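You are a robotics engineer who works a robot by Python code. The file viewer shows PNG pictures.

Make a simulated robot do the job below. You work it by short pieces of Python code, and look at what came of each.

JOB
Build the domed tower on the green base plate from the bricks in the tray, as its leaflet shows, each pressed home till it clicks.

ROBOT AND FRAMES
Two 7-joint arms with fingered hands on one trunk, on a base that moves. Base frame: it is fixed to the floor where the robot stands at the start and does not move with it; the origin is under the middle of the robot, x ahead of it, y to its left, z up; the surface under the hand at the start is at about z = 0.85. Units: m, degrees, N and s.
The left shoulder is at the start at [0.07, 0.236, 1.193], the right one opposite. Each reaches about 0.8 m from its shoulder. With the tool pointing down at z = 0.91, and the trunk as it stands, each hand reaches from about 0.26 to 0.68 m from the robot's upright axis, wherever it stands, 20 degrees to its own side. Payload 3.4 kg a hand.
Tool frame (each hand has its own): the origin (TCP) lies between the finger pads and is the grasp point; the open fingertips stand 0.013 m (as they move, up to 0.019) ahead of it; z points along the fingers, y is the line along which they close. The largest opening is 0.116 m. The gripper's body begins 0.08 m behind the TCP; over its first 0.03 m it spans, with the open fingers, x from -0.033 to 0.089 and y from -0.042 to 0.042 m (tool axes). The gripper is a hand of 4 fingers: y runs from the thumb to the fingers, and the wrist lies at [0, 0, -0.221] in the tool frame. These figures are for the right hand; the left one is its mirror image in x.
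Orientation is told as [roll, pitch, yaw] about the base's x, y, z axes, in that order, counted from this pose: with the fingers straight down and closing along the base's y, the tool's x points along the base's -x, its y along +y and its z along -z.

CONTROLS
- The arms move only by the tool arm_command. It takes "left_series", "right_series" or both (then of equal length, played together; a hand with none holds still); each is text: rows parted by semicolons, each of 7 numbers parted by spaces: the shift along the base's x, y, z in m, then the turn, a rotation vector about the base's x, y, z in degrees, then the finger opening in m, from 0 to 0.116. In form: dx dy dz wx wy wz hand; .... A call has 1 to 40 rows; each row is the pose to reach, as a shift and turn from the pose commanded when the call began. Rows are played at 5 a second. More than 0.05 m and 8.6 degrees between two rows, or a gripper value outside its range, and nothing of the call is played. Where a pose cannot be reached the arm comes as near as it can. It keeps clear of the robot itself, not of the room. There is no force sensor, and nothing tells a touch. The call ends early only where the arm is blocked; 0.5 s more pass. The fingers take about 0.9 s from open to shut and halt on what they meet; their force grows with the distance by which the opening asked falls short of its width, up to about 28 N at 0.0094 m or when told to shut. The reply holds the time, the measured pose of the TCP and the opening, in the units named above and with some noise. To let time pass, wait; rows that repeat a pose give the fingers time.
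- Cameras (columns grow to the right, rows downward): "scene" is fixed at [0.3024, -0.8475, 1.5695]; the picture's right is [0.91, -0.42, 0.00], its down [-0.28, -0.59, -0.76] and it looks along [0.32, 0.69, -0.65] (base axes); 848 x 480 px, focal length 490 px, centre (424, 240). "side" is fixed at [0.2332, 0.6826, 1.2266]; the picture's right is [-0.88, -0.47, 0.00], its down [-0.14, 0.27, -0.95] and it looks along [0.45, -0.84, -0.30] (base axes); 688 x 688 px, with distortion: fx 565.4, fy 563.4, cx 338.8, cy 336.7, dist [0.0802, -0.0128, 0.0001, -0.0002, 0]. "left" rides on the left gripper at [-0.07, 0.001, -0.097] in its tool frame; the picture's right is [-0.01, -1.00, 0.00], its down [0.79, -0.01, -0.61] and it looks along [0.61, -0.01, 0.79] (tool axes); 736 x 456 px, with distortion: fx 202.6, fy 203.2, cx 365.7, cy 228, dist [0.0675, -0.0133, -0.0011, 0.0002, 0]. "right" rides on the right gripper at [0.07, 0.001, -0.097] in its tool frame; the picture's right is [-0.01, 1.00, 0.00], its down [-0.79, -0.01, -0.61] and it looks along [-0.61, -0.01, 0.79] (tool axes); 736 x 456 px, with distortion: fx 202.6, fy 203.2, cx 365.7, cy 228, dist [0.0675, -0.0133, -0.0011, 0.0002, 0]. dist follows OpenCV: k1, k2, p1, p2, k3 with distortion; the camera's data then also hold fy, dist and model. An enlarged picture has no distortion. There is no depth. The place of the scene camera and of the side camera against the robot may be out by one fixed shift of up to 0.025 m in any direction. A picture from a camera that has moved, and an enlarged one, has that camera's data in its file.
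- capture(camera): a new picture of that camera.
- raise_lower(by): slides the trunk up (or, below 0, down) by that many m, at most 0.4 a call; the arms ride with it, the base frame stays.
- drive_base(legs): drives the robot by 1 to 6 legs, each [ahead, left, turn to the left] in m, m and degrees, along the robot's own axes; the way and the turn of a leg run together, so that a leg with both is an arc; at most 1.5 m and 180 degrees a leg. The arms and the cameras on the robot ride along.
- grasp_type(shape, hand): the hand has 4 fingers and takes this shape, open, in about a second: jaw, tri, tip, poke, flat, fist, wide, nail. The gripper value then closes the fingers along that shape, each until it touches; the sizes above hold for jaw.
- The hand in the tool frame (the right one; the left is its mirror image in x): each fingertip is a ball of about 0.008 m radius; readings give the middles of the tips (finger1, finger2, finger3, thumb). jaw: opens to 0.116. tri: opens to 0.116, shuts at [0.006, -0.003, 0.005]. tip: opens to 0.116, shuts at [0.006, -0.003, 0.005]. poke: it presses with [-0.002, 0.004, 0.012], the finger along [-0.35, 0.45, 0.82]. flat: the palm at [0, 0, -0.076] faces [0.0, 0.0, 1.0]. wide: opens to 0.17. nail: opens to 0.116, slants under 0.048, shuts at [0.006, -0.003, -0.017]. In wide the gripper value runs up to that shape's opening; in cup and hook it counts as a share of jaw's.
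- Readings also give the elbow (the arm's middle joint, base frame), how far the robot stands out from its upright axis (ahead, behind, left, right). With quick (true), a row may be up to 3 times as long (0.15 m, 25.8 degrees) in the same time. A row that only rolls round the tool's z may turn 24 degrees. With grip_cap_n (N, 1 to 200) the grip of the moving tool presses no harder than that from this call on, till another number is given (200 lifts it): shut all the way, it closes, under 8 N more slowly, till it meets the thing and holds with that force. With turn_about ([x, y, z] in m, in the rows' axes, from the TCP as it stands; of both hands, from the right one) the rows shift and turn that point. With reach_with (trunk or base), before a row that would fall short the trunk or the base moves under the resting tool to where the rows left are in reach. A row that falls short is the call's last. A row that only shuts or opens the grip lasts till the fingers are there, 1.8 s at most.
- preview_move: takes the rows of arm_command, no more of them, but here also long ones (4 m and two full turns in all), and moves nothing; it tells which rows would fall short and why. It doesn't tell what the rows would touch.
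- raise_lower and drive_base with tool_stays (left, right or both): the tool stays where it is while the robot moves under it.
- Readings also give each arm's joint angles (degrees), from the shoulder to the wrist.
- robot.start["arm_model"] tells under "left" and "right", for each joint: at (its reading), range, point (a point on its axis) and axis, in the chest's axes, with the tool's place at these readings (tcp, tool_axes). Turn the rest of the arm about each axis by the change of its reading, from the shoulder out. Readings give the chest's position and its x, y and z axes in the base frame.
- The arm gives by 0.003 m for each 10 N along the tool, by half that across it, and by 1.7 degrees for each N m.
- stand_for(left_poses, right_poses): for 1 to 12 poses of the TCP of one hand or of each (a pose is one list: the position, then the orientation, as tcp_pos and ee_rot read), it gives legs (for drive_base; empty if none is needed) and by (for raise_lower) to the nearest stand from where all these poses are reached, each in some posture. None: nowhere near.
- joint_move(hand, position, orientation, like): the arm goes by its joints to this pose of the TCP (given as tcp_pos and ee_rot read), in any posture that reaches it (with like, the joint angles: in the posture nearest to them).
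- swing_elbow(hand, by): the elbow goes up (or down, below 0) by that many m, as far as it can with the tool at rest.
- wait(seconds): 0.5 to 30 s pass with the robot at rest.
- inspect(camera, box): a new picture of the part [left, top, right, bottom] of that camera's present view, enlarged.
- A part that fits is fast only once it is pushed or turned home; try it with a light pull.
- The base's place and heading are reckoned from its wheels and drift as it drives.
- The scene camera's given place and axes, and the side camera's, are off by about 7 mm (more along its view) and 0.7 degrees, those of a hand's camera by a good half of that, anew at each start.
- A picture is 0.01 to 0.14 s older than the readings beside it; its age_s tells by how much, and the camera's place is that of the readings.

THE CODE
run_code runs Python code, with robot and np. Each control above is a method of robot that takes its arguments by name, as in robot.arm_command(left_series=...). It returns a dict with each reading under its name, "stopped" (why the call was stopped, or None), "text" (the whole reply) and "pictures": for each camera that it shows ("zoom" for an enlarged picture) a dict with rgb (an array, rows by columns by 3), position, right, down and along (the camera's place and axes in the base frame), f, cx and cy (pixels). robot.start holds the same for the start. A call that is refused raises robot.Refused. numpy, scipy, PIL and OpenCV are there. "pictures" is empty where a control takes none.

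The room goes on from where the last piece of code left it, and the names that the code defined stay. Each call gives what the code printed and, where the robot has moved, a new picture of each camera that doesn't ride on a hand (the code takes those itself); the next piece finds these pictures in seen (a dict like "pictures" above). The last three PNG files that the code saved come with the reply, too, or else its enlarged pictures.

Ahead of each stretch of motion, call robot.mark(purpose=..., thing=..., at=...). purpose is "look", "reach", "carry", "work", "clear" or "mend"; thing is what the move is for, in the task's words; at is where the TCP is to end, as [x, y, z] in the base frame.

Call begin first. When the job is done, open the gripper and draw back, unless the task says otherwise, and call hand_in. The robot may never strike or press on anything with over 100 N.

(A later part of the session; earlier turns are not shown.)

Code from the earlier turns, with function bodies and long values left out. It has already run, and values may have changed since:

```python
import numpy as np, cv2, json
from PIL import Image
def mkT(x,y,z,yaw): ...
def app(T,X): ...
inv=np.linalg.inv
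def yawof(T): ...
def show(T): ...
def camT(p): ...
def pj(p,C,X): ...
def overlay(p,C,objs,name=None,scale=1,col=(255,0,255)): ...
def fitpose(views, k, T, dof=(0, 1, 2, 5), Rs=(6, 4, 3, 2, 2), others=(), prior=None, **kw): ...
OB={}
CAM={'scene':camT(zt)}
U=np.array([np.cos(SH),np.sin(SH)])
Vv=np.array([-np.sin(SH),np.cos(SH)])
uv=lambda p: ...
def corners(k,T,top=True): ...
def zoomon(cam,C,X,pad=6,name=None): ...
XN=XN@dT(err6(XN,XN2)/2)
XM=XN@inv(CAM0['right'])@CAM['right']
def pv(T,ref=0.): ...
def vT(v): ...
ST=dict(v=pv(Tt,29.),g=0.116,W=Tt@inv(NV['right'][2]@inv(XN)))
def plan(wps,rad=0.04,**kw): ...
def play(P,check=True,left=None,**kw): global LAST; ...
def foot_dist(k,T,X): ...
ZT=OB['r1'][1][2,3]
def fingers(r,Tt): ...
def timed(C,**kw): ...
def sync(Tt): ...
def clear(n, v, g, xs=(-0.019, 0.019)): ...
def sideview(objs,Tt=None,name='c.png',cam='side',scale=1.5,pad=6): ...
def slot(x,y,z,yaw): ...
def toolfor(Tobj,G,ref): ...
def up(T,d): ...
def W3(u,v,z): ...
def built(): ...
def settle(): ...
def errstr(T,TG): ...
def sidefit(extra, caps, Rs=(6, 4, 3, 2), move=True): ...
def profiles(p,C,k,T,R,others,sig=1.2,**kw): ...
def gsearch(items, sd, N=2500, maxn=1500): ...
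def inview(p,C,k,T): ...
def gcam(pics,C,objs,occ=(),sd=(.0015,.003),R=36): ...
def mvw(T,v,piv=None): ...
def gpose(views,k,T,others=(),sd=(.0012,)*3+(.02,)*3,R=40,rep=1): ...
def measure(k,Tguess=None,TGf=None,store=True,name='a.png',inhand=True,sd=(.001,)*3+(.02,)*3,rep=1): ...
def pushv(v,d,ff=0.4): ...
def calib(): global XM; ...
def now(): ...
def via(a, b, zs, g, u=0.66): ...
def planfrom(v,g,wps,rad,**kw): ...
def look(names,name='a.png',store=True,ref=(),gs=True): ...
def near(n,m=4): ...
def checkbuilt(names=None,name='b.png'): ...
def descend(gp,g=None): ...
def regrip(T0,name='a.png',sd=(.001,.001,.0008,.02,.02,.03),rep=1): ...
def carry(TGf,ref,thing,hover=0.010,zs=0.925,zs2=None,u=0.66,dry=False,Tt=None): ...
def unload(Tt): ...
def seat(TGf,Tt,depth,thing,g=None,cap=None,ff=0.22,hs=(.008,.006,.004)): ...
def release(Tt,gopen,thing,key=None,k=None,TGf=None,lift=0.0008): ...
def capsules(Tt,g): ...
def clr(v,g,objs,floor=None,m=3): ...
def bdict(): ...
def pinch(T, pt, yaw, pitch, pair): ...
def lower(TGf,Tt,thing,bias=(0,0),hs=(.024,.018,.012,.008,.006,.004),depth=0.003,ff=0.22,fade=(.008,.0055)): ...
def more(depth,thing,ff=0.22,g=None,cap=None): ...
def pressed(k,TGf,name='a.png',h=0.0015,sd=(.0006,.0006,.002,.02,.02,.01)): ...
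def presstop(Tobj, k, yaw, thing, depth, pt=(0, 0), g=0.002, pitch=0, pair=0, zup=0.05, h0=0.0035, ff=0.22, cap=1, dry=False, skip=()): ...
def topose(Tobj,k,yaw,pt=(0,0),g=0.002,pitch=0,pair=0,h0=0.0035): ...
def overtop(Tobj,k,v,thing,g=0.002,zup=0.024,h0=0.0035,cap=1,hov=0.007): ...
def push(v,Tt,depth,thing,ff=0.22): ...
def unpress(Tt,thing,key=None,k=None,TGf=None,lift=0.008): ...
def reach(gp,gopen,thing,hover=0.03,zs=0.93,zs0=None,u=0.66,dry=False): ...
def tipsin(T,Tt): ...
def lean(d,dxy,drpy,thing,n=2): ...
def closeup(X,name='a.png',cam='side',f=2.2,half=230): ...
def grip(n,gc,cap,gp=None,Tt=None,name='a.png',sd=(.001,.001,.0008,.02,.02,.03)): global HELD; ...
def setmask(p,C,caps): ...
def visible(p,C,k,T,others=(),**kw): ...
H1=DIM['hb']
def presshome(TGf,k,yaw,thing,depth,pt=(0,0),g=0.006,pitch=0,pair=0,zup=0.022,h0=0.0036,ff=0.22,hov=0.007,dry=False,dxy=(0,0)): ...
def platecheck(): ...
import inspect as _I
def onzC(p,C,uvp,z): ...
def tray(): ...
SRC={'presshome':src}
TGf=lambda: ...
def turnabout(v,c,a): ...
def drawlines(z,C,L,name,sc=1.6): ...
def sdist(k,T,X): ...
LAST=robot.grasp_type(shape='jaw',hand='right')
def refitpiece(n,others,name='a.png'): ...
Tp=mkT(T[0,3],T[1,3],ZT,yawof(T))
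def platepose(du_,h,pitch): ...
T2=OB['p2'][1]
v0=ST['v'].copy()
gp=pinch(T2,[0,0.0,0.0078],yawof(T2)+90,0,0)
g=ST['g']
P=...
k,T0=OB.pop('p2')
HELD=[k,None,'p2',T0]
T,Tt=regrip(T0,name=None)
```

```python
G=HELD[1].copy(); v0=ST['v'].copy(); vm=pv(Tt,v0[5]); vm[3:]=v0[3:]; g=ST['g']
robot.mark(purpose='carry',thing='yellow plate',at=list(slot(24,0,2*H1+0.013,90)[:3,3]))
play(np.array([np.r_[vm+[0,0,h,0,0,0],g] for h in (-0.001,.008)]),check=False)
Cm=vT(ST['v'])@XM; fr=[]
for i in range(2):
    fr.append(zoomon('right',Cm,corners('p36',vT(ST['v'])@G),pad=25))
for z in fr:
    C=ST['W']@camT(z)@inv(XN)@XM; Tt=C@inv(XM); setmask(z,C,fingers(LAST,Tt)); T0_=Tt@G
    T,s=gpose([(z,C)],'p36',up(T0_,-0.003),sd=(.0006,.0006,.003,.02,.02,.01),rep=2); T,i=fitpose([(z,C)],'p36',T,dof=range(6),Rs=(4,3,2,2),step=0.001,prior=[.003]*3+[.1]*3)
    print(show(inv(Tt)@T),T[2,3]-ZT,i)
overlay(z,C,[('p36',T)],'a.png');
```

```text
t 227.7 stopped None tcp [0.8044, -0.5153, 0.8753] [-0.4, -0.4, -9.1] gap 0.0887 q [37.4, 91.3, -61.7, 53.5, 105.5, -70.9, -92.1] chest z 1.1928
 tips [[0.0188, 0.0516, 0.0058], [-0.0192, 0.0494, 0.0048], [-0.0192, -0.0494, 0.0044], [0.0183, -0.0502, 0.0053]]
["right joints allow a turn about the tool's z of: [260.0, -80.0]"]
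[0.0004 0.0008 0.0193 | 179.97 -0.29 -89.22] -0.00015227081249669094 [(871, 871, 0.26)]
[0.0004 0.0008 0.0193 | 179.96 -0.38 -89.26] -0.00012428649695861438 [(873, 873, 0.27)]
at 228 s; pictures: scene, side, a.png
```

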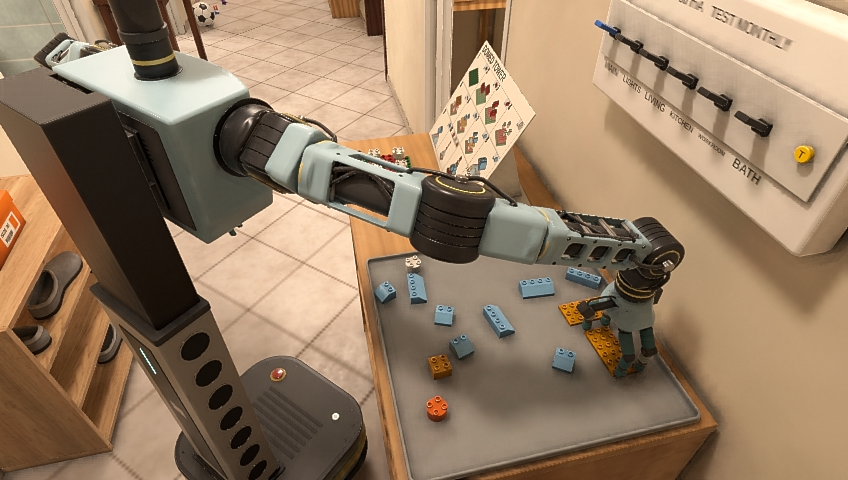

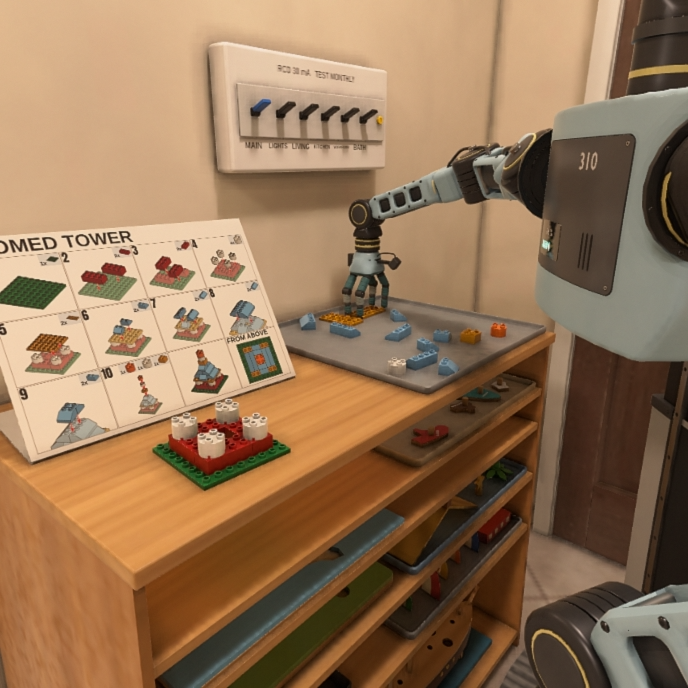

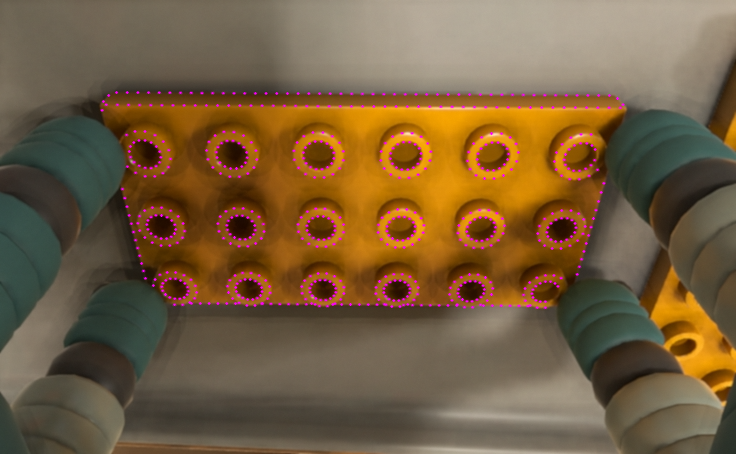

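```python
OB['p2']=['p36',mkT(T[0,3],T[1,3],ZT,yawof(T))]
T,Tt=refitpiece('p2',['p1','L4'],name=None); sync(Tt)
gp=pinch(T,[0,0.0,0.0078],yawof(T)+90,0,0); print(gp-ST['v'],clr(gp,0.100,tray(),m=3))
robot.mark(purpose='mend',thing='yellow plate',at=list(gp[:3]))
P=[np.r_[ST['v'],0.100]]+[np.r_[gp+[0,0,h,0,0,0],0.100] for h in (.003,0.0008)]+[np.r_[gp+[0,0,.0008,0,0,0],0.088]]+[np.r_[pushv(gp,d,0.25),0.088] for d in (0.003,0.006,0.009,0.0125)]
play(np.array(P),grip_cap_n=4)
T,Tt=refitpiece('p2',['p1','L4'],name='a.png'); tipsin(T,Tt)
k,T0=OB.pop('p2'); HELD=[k,None,'p2',T0]; T,Tt=regrip(T0,name=None)
```

```text
cam vs guess [-0.4  -0.12 -0.73 -0.   -0.12 -0.02] 0.4 {'n': 511, 'med': 0.31, 'sd': array([0.14, 0.25, 0.28, 0.09, 0.07, 0.06])}
tool-cmd [ 0.51  0.49 -0.13 -0.55 -0.29  0.08]
p2 moved d(mm) -0.50 -0.72 0.44  rot 0.00 -0.00 0.01 0.351 [(871, 871, 0.32)]
[-0.0002  0.0007 -0.0066  0.5479  0.2853 -0.6772] [(1.9, 'p1'), (2.4, 'p2'), (37.5, 'rim')]
t 231.0 stopped None tcp [0.8051, -0.5149, 0.8676] [-0.2, 0.0, -9.8] gap 0.0904 q [37.5, 88.3, -61.3, 49.1, 105.0, -71.4, -93.4] chest z 1.1936
 tips [[0.0189, 0.055, 0.0042], [-0.0197, 0.0549, 0.0038], [-0.0189, -0.0527, 0.0051], [0.0182, -0.053, 0.0048]]
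["right joints allow a turn about the tool's z of: [260.0, -70.0]"]
cam vs guess [ 0.96  1.14 -0.64  0.02 -0.19  0.07] 0.375 {'n': 506, 'med': 0.34, 'sd': array([0.14, 0.25, 0.29, 0.08, 0.07, 0.07])}
tool-cmd [-2.1   1.57 11.01 -0.28 -0.05 -0.03]
p2 moved d(mm) -0.30 1.16 0.20  rot -0.00 -0.00 0.16 0.349 [(886, 887, 0.32)]
tips in piece [[-53.5, -18.2, 6.4], [-53.3, 20.4, 6.9], [54.3, 19.3, 6.1], [54.5, -17.8, 6.3]]
moved d(mm) -0.35 -0.62 -1.18  rot -0.04 -0.21 0.07 0.345 [(888, 888, 0.31)]
in hand [0.0005 0.0016 0.0109 | -179.87 -0.10 -90.09] tool-cmd [-2.68  1.08  9.84 -0.17 -0.07  0.14]
[[-53.5, -18.3, 6.7], [-53.3, 20.3, 7.0], [54.3, 19.3, 5.9], [54.5, -17.8, 6.2]]
at 231 s; pictures: scene, side, a.png
```

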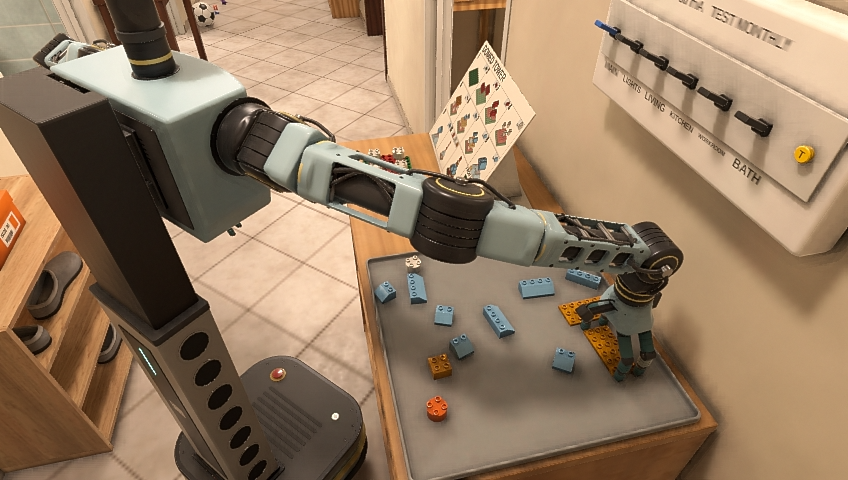

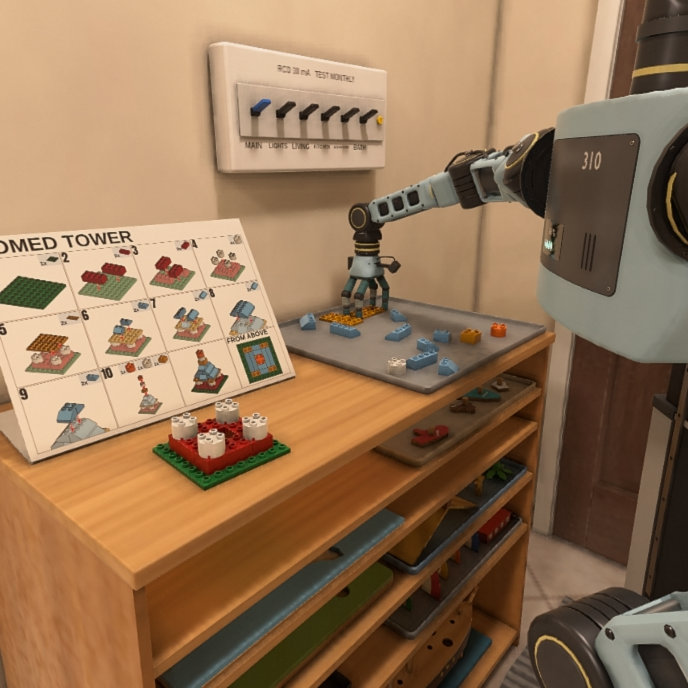

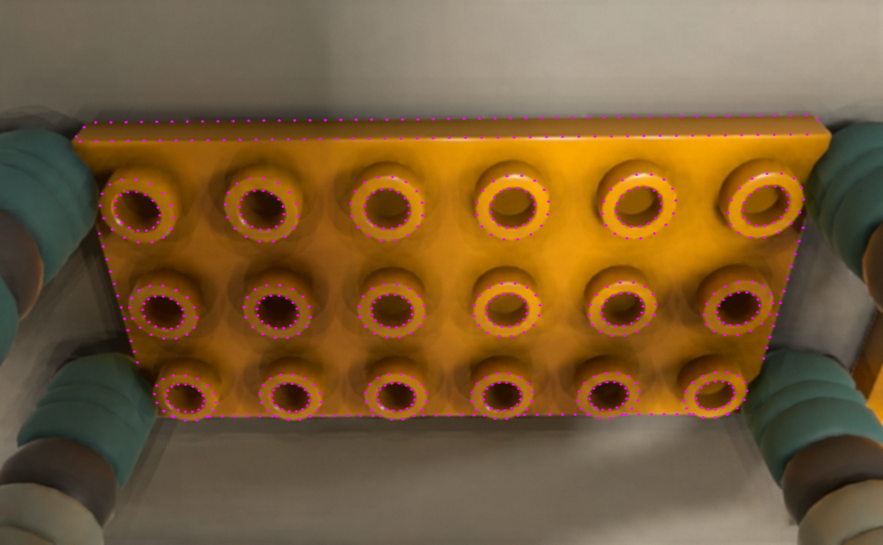

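```python
play(np.array([np.r_[pushv(ST['v'],d,0.3),0.088] for d in (0.003,0.006)]),check=False)
T,Tt=regrip(T,name='a.png')
```

```text
t 231.8 stopped None tcp [0.8051, -0.5153, 0.8674] [-0.2, -0.1, -9.8] gap 0.0891 q [38.1, 87.0, -61.0, 47.1, 104.2, -71.9, -94.3] chest z 1.1932
 tips [[0.0189, 0.055, 0.0042], [-0.0197, 0.0549, 0.0038], [-0.0191, -0.0527, 0.0043], [0.0182, -0.053, 0.0048]]
["right joints allow a turn about the tool's z of: [260.0, -70.0]"]
moved d(mm) 1.22 0.55 1.39  rot 0.04 0.02 -0.17 0.296 [(886, 886, 0.29)]
in hand [0.0006 0.0021 0.0107 | -179.93 -0.30 -90.09] tool-cmd [-2.79  1.83 17.   -0.32 -0.12 -0.03]
[[-52.9, -18.3, 6.2], [-52.8, 20.3, 6.6], [54.8, 19.6, 6.6], [55.1, -17.7, 6.2]]
at 232 s; pictures: scene, side, a.png
```

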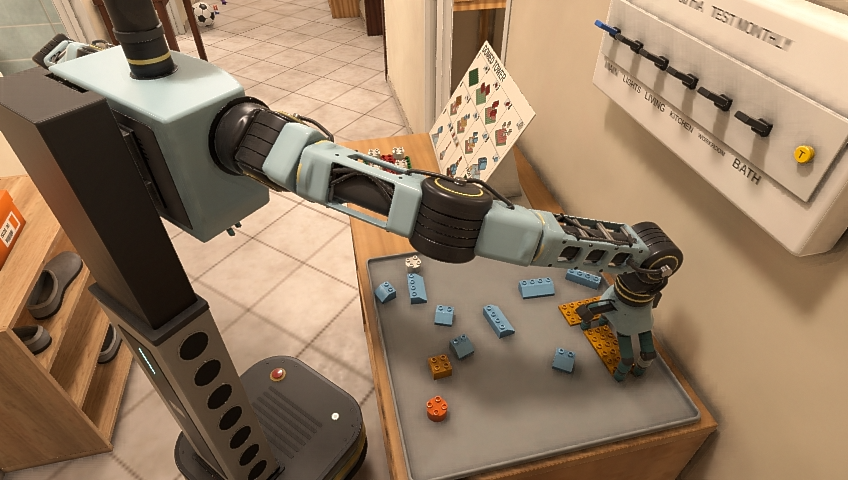

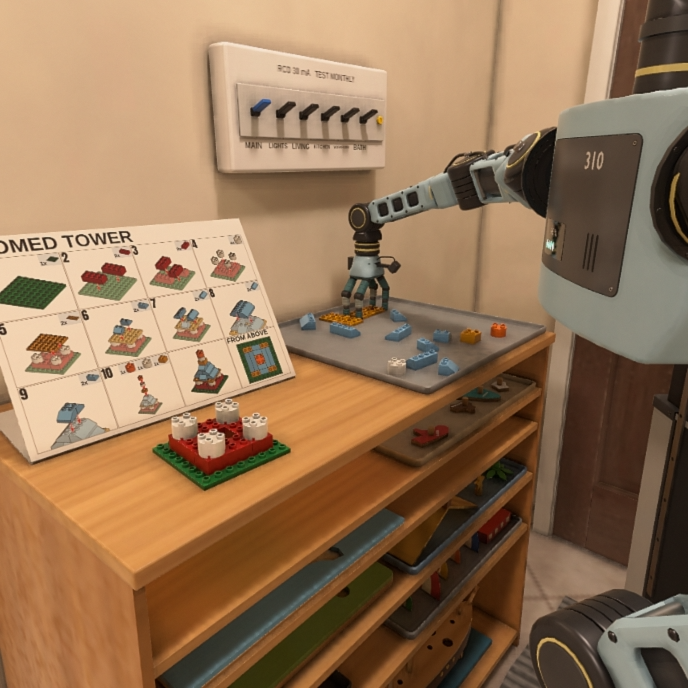

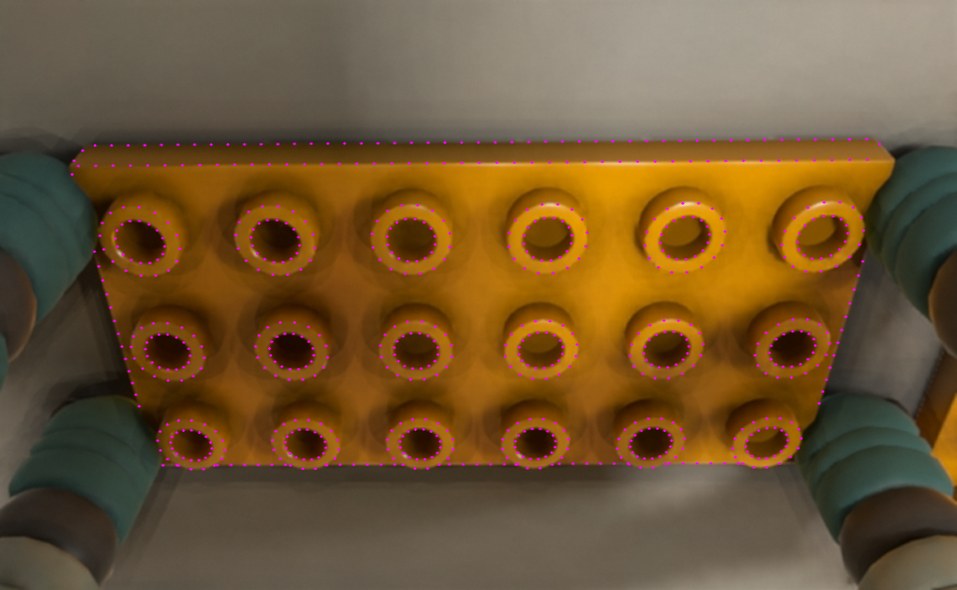

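```python
G=HELD[1].copy(); v0=ST['v'].copy(); vm=pv(Tt,v0[5]); vm[3:]=v0[3:]; g=ST['g']
robot.mark(purpose='carry',thing='yellow plate',at=list(slot(24,0,2*H1+0.013,90)[:3,3]))
play(np.array([np.r_[v0+(vm-v0)*s,g] for s in (.5,1)]+[np.r_[vm+[0,0,h,0,0,0],g] for h in (.006,.011)]),check=False)
def quicklook(k,G,n=2):
    Cm=vT(ST['v'])@XM; fr=[zoomon('right',Cm,corners(k,vT(ST['v'])@G),pad=25) for i in range(n)]
    for z in fr:
        C=ST['W']@camT(z)@inv(XN)@XM; Tt=C@inv(XM); setmask(z,C,fingers(LAST,Tt)); T0_=Tt@G
        T,s=gpose([(z,C)],k,up(T0_,-0.003),sd=(.0006,.0006,.003,.02,.02,.01),rep=2); T,i=fitpose([(z,C)],k,T,dof=range(6),Rs=(4,3,2,2),step=0.001,prior=[.003]*3+[.1]*3)
        print(show(inv(Tt)@T),round(T[2,3]-ZT,4),i)
    overlay(z,C,[(k,T)],'a.png'); return T,Tt
T,Tt=quicklook('p36',G)
```

```text
t 233.1 stopped None tcp [0.8059, -0.5159, 0.8789] [0.2, 0.1, -9.5] gap 0.0845 q [37.5, 90.8, -60.6, 52.3, 105.3, -72.4, -92.4] chest z 1.195
 tips [[0.0193, 0.0503, 0.0055], [-0.0183, 0.0497, 0.005], [-0.0191, -0.0504, 0.005], [0.0185, -0.0508, 0.0048]]
["right joints allow a turn about the tool's z of: [260.0, -80.0]"]
[0.0009 0.0014 0.0227 | -179.49 0.44 -89.93] -0.0002 [(898, 915, 0.28)]
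[0.0009 0.0014 0.0227 | -179.48 0.45 -89.93] -0.0002 [(897, 915, 0.27)]
at 233 s; pictures: scene, side, a.png
```

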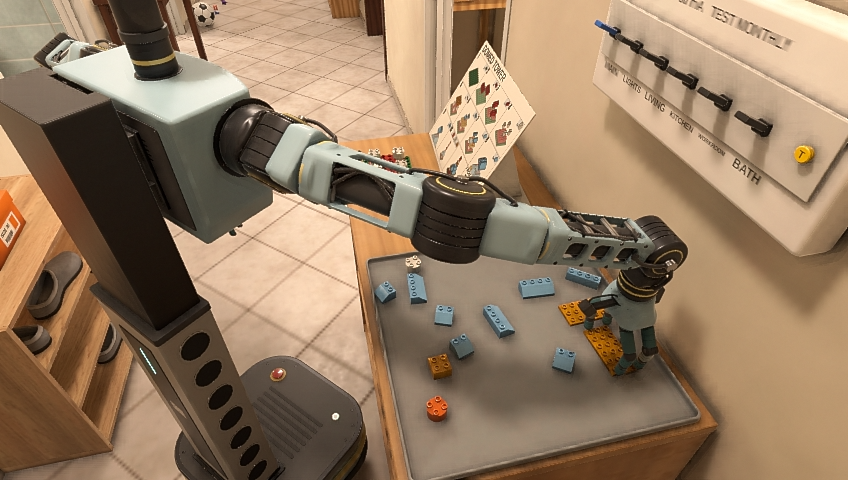

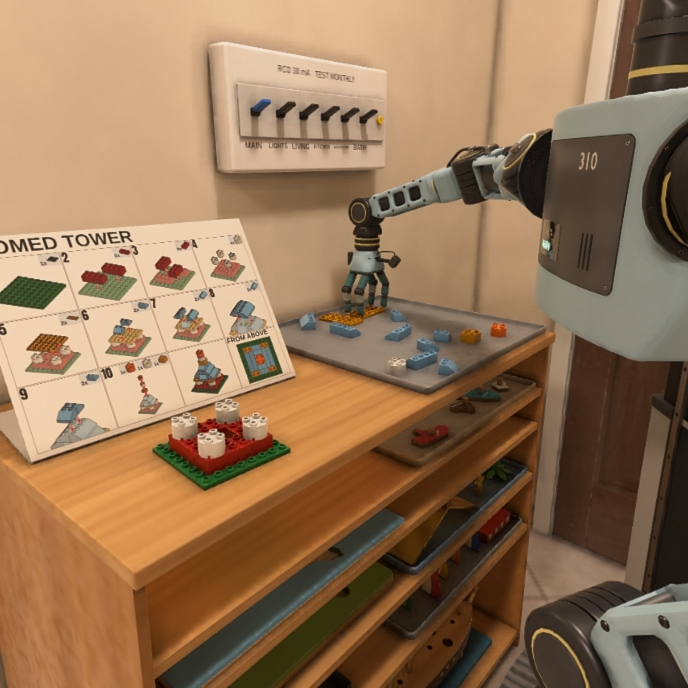

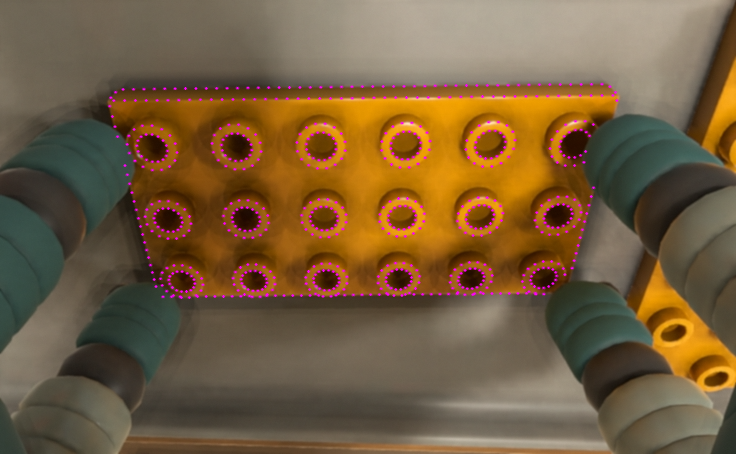

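```python
OB['p2']=['p36',mkT(T[0,3],T[1,3],ZT,yawof(T))]
T,Tt=refitpiece('p2',['p1','L4'],name=None); sync(Tt)
SHAPE='jaw'
def tipyz(g):
    if SHAPE=='jaw': return g/2+.008,.0048
    G_=[0,.048,.0542,.0612,.08,.116]; return np.interp(g,G_,[.008,.0295,.0331,.0373,.048,.066]),np.interp(g,G_,[-.017,-.014,-.0093,-.0045,.003,.005])
src=_I.getsource(capsules).replace("t=np.array([x,s*(g/2+.008),.0048])","t=np.array([x,s*tipyz(g)[0],tipyz(g)[1]])"); exec(src); SRC['capsules']=src
SHAPE='nail'
for dx in (0,-.004,-.008):
    gp=pinch(T,[dx,0,0.0085-0.0141],yawof(T),0,0); print(dx,clr(gp,0.0545,tray(),floor=ZT,m=5), clr(gp-[0,0,.005,0,0,0],0.046,tray(),floor=ZT,m=5))
SHAPE='jaw'
```

```text
cam vs guess [ 0.41  0.36 -0.67  0.09 -0.2  -0.03] 0.394 {'n': 529, 'med': 0.32, 'sd': array([0.14, 0.27, 0.28, 0.09, 0.07, 0.06])}
tool-cmd [-0.29  0.74  0.58  0.03  0.18  0.15]
p2 moved d(mm) -0.34 -0.04 0.48  rot -0.00 0.00 0.08 0.345 [(893, 914, 0.32)]
0 [(-0.6, 'floor'), (1.8, 'p2'), (14.0, 's4'), (16.1, 'rim'), (39.4, 'p1')] [(-2.6, 'p2'), (-0.7, 'floor'), (10.8, 's4'), (14.3, 'rim'), (39.4, 'p1')]
-0.004 [(-0.6, 'floor'), (1.8, 'p2'), (12.0, 's4'), (16.2, 'rim'), (35.4, 'p1')] [(-2.6, 'p2'), (-0.7, 'floor'), (8.5, 's4'), (14.3, 'rim'), (35.4, 'p1')]
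-0.008 [(-0.6, 'floor'), (1.8, 'p2'), (10.5, 's4'), (16.4, 'rim'), (31.4, 'p1')] [(-2.6, 'p2'), (-0.7, 'floor'), (6.7, 's4'), (14.4, 'rim'), (31.4, 'p1')]
at 233 s; pictures: 1057_zoom.png, 1058_zoom.png, 1059_zoom.png
```

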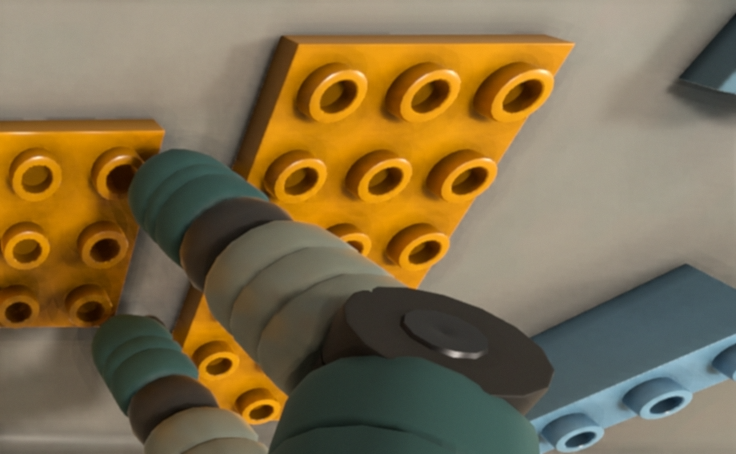

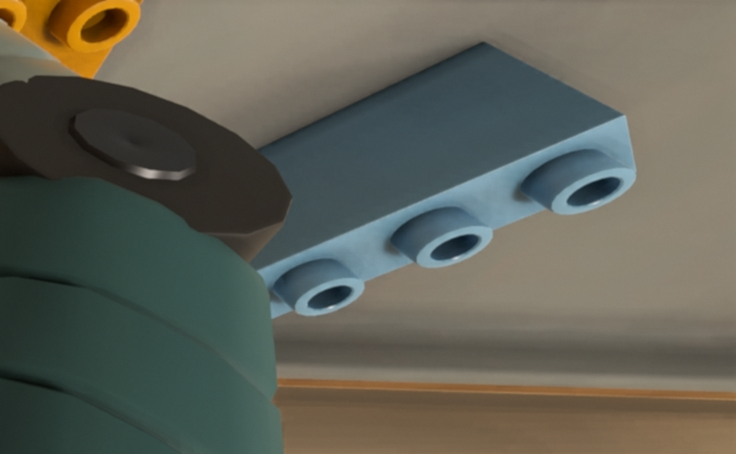

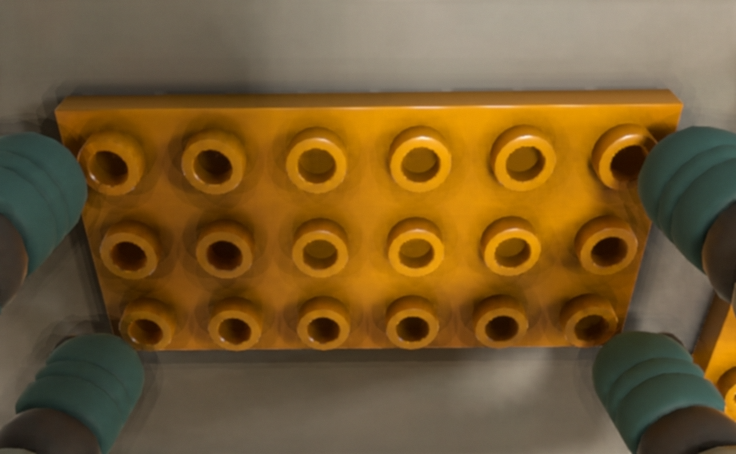

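```python
v0=ST['v'].copy(); gp=pinch(T,[0,0,0.0085-0.0141],yawof(T),0,0)
robot.mark(purpose='mend',thing='yellow plate',at=list(gp[:3]))
play([np.r_[v0[:2],0.884,0,0,v0[5],0.105]],grip_cap_n=20); print(clr(ST['v'],0.116,tray()))
LAST=robot.grasp_type(shape='nail',hand='right'); SHAPE='nail'; ST['g']=0.116
v0=ST['v'].copy()
P=plan([np.r_[v0[:2],0.886,0,0,v0[5]-15,0.056],np.r_[gp[:2],0.880,0,0,gp[5]+10,0.056],np.r_[gp+[0,0,.013,0,0,0],0.056]],rad=0.005,ramp=(2,2))
print(len(P),[clr(p[:6],p[6],tray(),m=1)[0] for p in P])
assert min(clr(p[:6],p[6],tray(),m=1)[0] for p in P)[0]>3
play(P)
Z,C,Cn,Tt=look(['p2','p1','s4'],store=False); tipsin(T,Tt)
```

```text
t 233.8 stopped None tcp [0.806, -0.5142, 0.8833] [0.2, 0.1, -9.5] gap 0.1041 q [37.8, 91.2, -60.2, 52.5, 105.0, -73.0, -92.3] chest z 1.195
 tips [[0.0191, 0.0603, 0.0041], [-0.0185, 0.0608, 0.005], [-0.0193, -0.0603, 0.0036], [0.0193, -0.0604, 0.005]]
["right joints allow a turn about the tool's z of: [260.0, -80.0]"]
[(6.5, 'p1'), (15.8, 'p2'), (38.8, 'rim')]
14 [(8.5, 'p1'), (9.5, 'p2'), (10.8, 'p2'), (12.7, 'p2'), (16.8, 'p2'), (16.3, 'p2'), (15.7, 'p2'), (15.0, 'p2'), (14.1, 'p2'), (14.0, 'p2'), (14.3, 'p2'), (13.2, 'p2'), (10.5, 'p2'), (9.4, 'p2')]
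t 238.0 stopped None tcp [0.806, -0.5149, 0.8674] [-0.1, -0.4, -99.6] gap 0.0558 q [34.8, 89.9, -59.1, 52.0, 105.1, -71.0, -1.9] chest z 1.195
 tips [[0.0191, 0.0356, -0.0088], [-0.0187, 0.0346, -0.0096], [-0.0186, -0.0348, -0.0091], [0.0191, -0.0349, -0.0085]]
["right joints allow a turn about the tool's z of: [170.0, -170.0]"]
cam vs guess [-0.21 -1.02 -0.4  -0.1   0.13 -0.14] 0.376 {'n': 763, 'med': 0.33, 'sd': array([0.17, 0.21, 0.09, 0.1 , 0.08, 0.05])}
tool-cmd [ 0.27  0.76 -0.77 -0.07 -0.35  0.03]
tips in piece [[-20.0, 35.7, 20.1], [17.8, 34.8, 21.1], [17.8, -34.6, 20.7], [-19.9, -34.8, 19.9]]
at 238 s; pictures: scene, side, a.png
```

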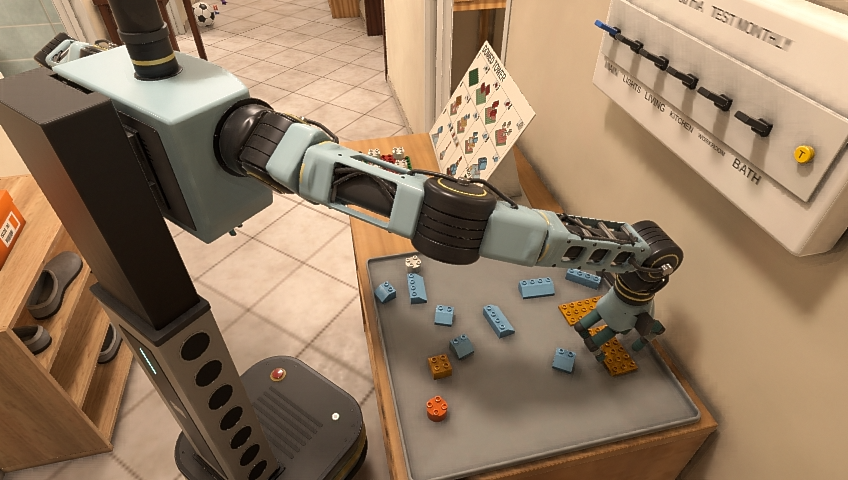

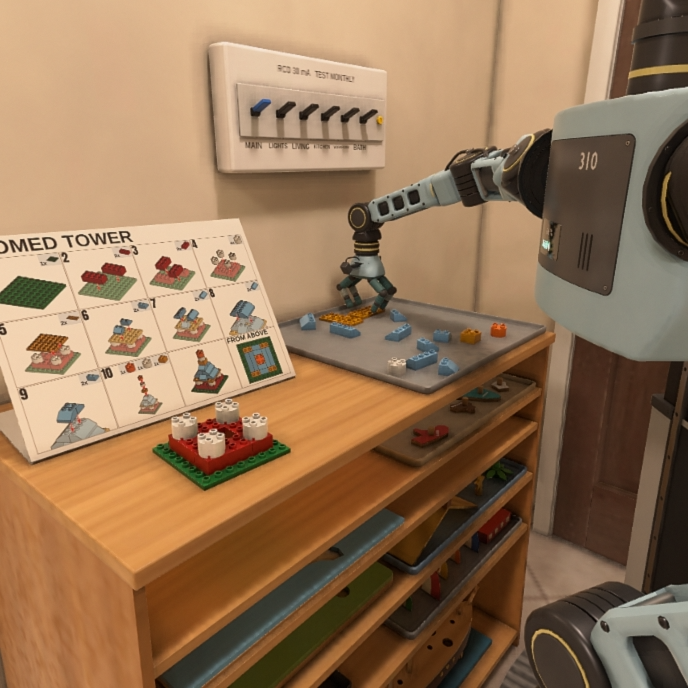

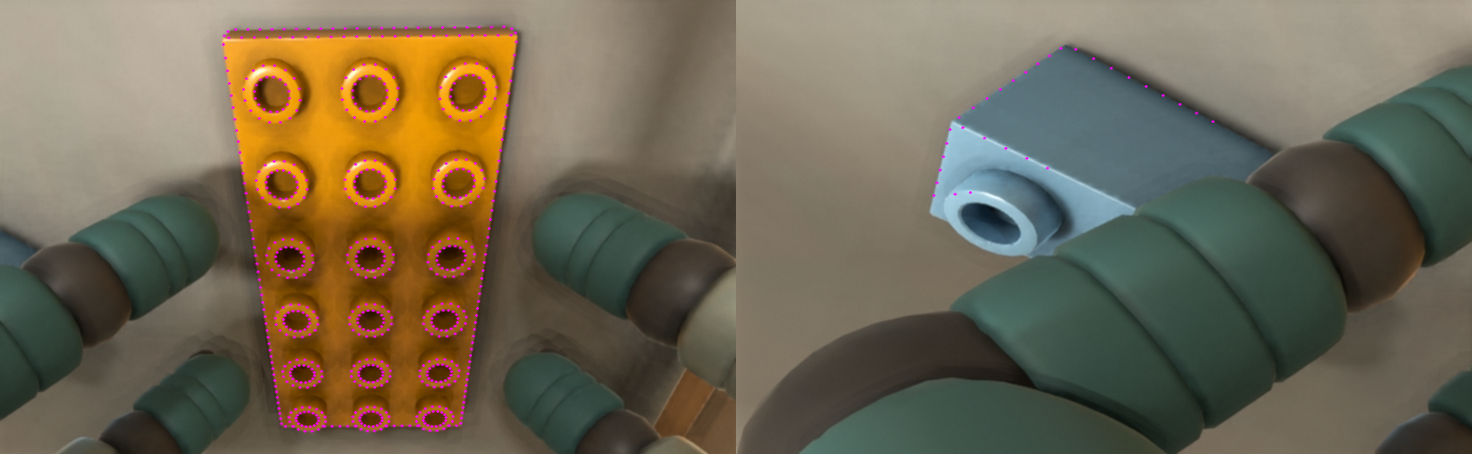

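```python
sync(Tt); g=ST['g']; gq=gp.copy(); gq[:2]+=0.0008*(-Vv)*0
P=[np.r_[gp+[0,0,h,0,0,0],g] for h in (.007,.002)]+[np.r_[pushv(gp,0.003,0.25),g]]*2+[np.r_[pushv(gp,d,0.15),0.0] for d in (0.005,0.008,0.010,0.010)]
play(np.array(P),grip_cap_n=5)
k,T0=OB.pop('p2'); HELD=[k,None,'p2',T0]; T,Tt=regrip(T0,name='a.png',sd=(.001,.001,.001,.02,.02,.03))
tp=app(Tt,LAST['right_fingertips']); z=closeup(tp[[2,3]],'b.png',f=4,half=130)
```

```text
t 239.6 stopped None tcp [0.8057, -0.5135, 0.8508] [0.1, 0.1, -99.7] gap 0.0472 q [34.0, 87.2, -59.5, 48.4, 106.0, -69.6, -3.9] chest z 1.1939
 tips [[0.0187, 0.028, -0.0146], [-0.0191, 0.0294, -0.0128], [-0.0184, -0.0299, -0.0128], [0.019, -0.0283, -0.014]]
["right joints allow a turn about the tool's z of: [170.0, -160.0]"]
moved d(mm) 0.82 -0.94 -0.09  rot -0.07 -0.03 -0.21 0.379 [(822, 828, 0.24)]
in hand [-0.0004 0.0008 -0.0048 | 179.93 0.20 179.97] tool-cmd [-1.4   0.32  5.96  0.09  0.13 -0.25]
[[-19.0, 27.2, 9.9], [18.8, 28.6, 8.0], [18.0, -30.7, 8.0], [-19.4, -29.1, 9.3]]
at 240 s; pictures: scene, side, a.png, b.png
```

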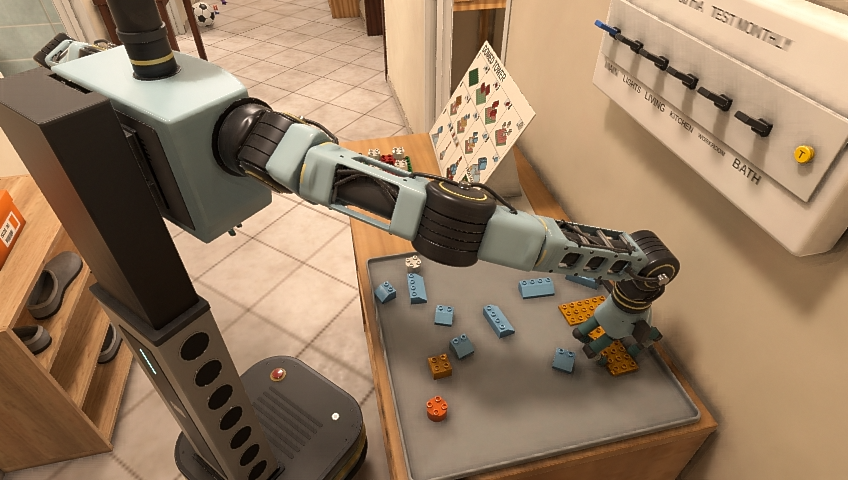

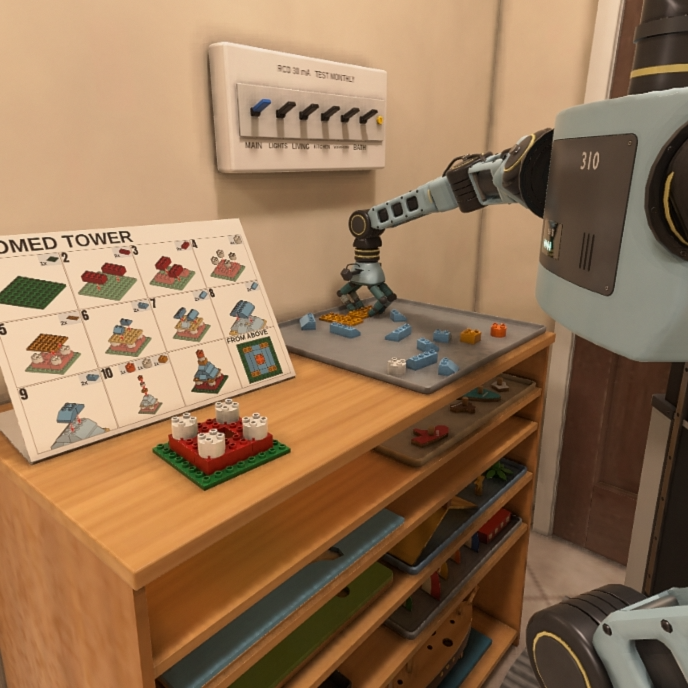

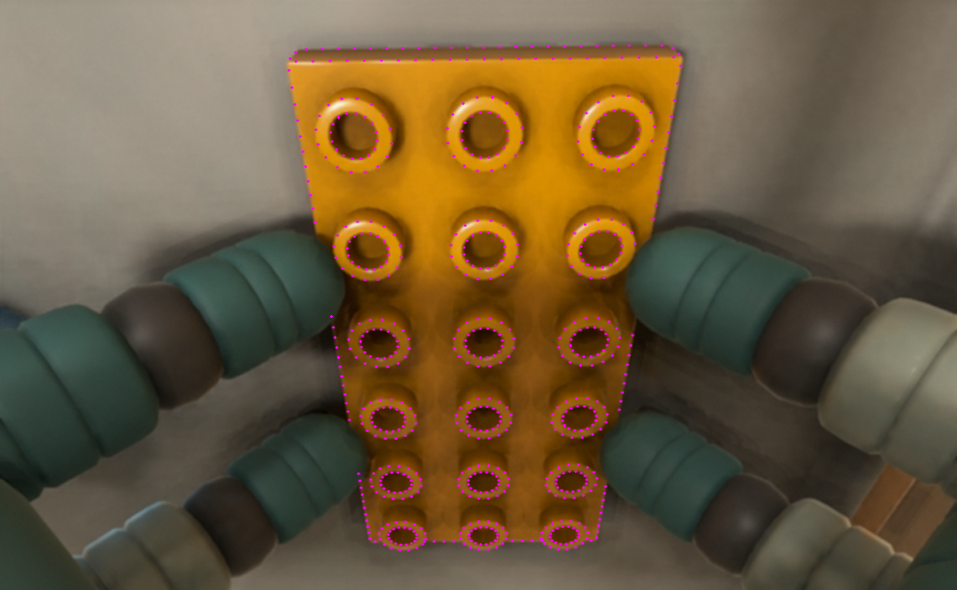

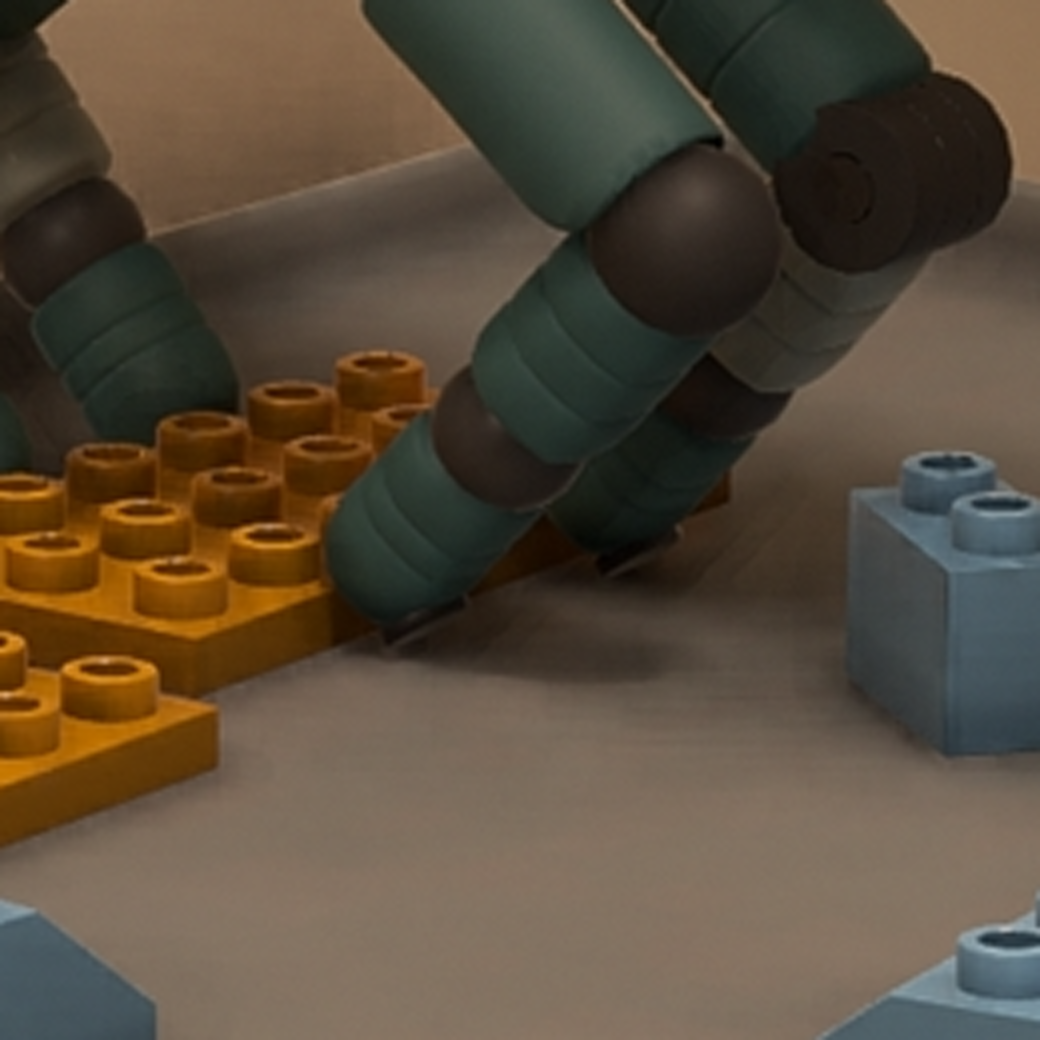

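```python
u_=pj(z,CAM['side'],tp[[2,3]]).mean(0).astype(int); H_,W_=z['rgb'].shape[:2]; a_=np.clip(u_-130,0,[W_-260,H_-260])
for q in [(385,648),(600,578),(200,695),(335,645)]:
    X_=onzC(z,CAM['side'],a_+np.array(q)/4,ZT); print(q,(app(inv(T),X_)[0]*1000).round(1))
z2_=closeup(tp[[2,3]],'b.png',cam='scene',f=4,half=130)
z3_=zoomon('right',Tt@XM,tp[[1,2]]); Image.fromarray(cv2.resize(z3_['rgb'],None,fx=1.8,fy=1.8,interpolation=cv2.INTER_CUBIC)).save('a.png')
```

```text
(385, 648) [-22.3 -28.2  -0.3]
(600, 578) [ 13.1 -30.2  -0.4]
(200, 695) [-47.8 -23.7  -0.3]
(335, 645) [-24.5 -23.6  -0.3]
at 240 s; pictures: b.png, a.png
```

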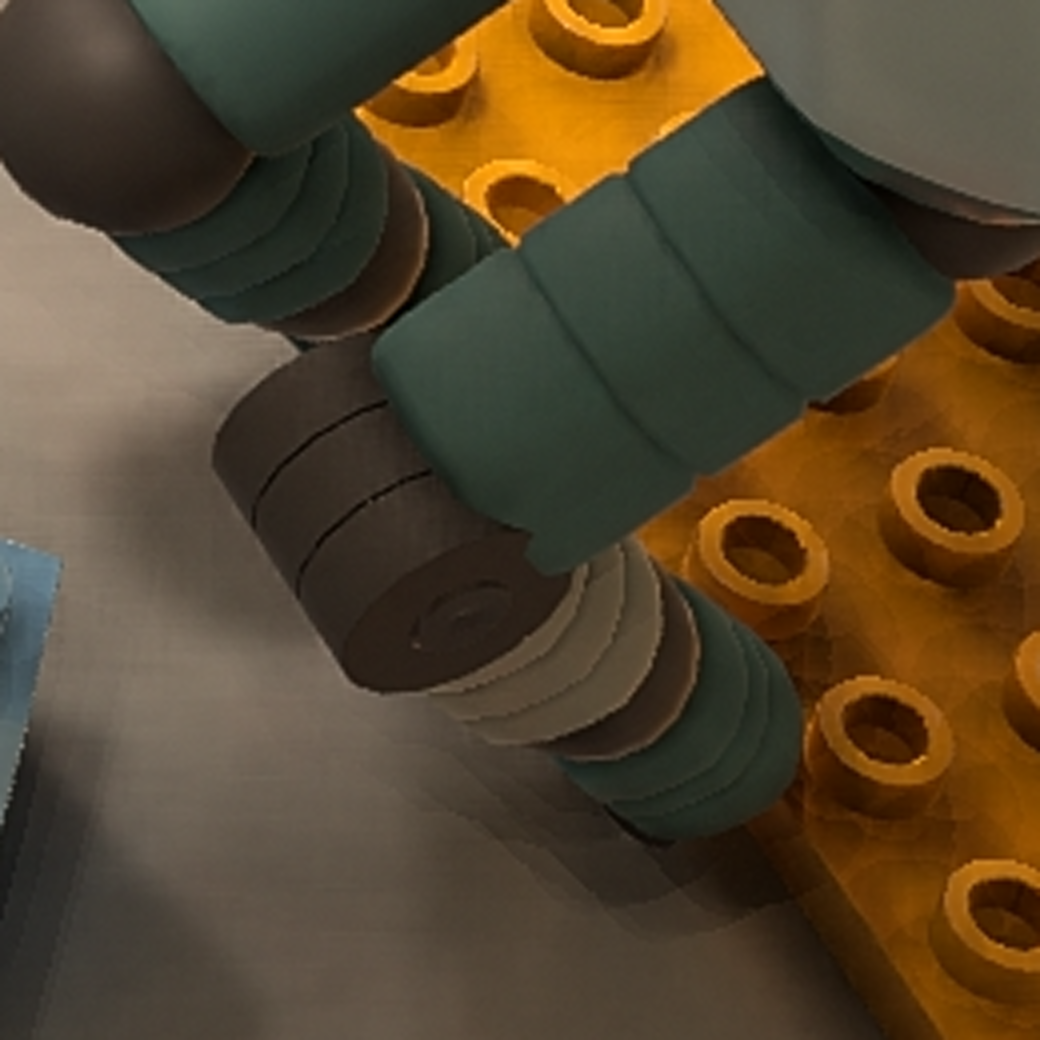

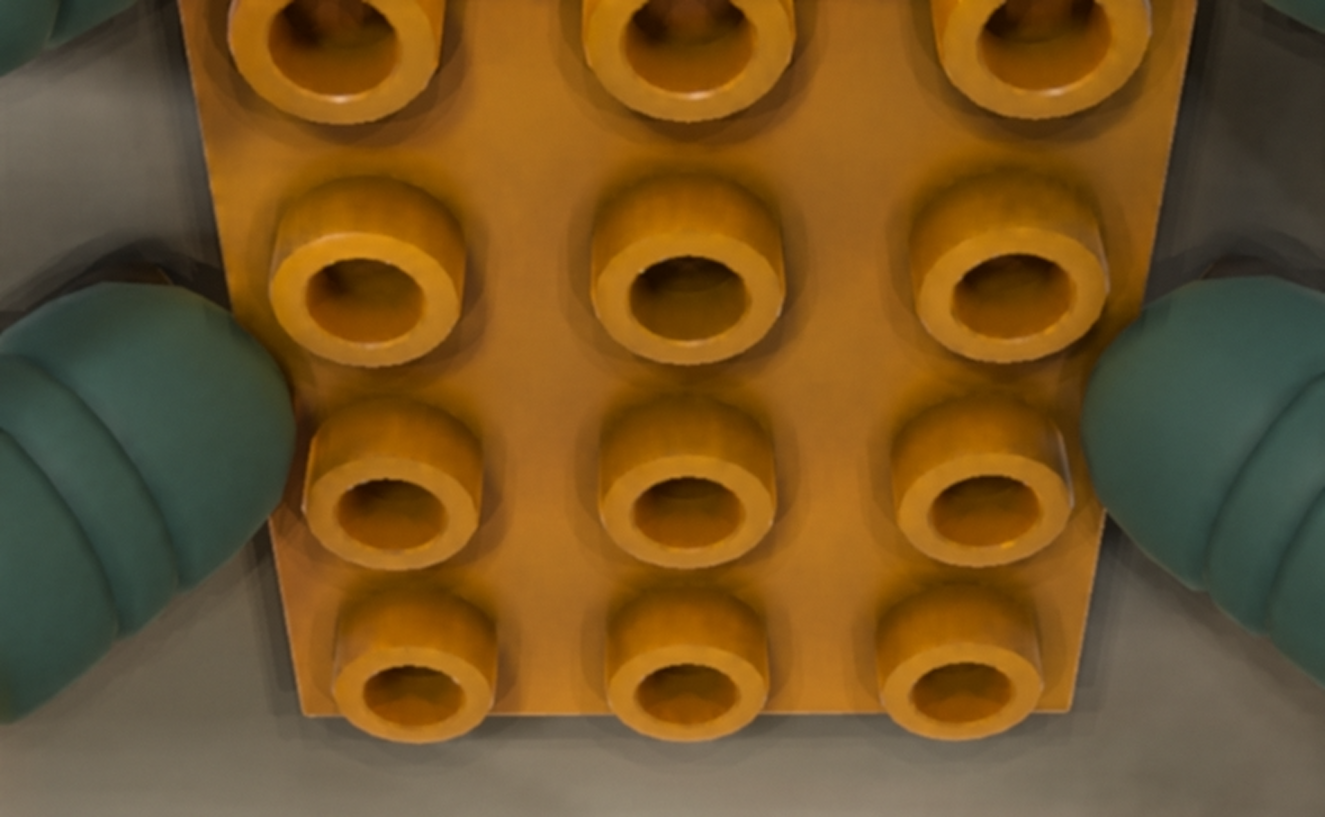

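```python
G=HELD[1].copy(); v0=ST['v'].copy(); vm=pv(Tt,v0[5]); vm[3:]=v0[3:]
robot.mark(purpose='carry',thing='yellow plate',at=list(slot(24,0,2*H1+0.013,90)[:3,3]))
play(np.array([np.r_[vm+[0,0,h,0,0,0],0.0] for h in (0.001,.009)]),check=False)
T,Tt=quicklook('p36',G,n=1)
```

```text
t 240.6 stopped None tcp [0.8058, -0.5155, 0.8609] [0.0, 0.1, -99.7] gap 0.0377 q [34.0, 89.1, -59.2, 50.7, 106.2, -70.3, -3.0] chest z 1.1935
 tips [[0.0191, 0.0234, -0.0163], [-0.0192, 0.0243, -0.0164], [-0.019, -0.0235, -0.0153], [0.0194, -0.0251, -0.0149]]
["right joints allow a turn about the tool's z of: [170.0, -170.0]"]
[0.0004 0.0009 0.0048 | -179.76 0.25 179.93] -0.0005 [(752, 756, 0.22)]
at 241 s; pictures: scene, side, a.png
```

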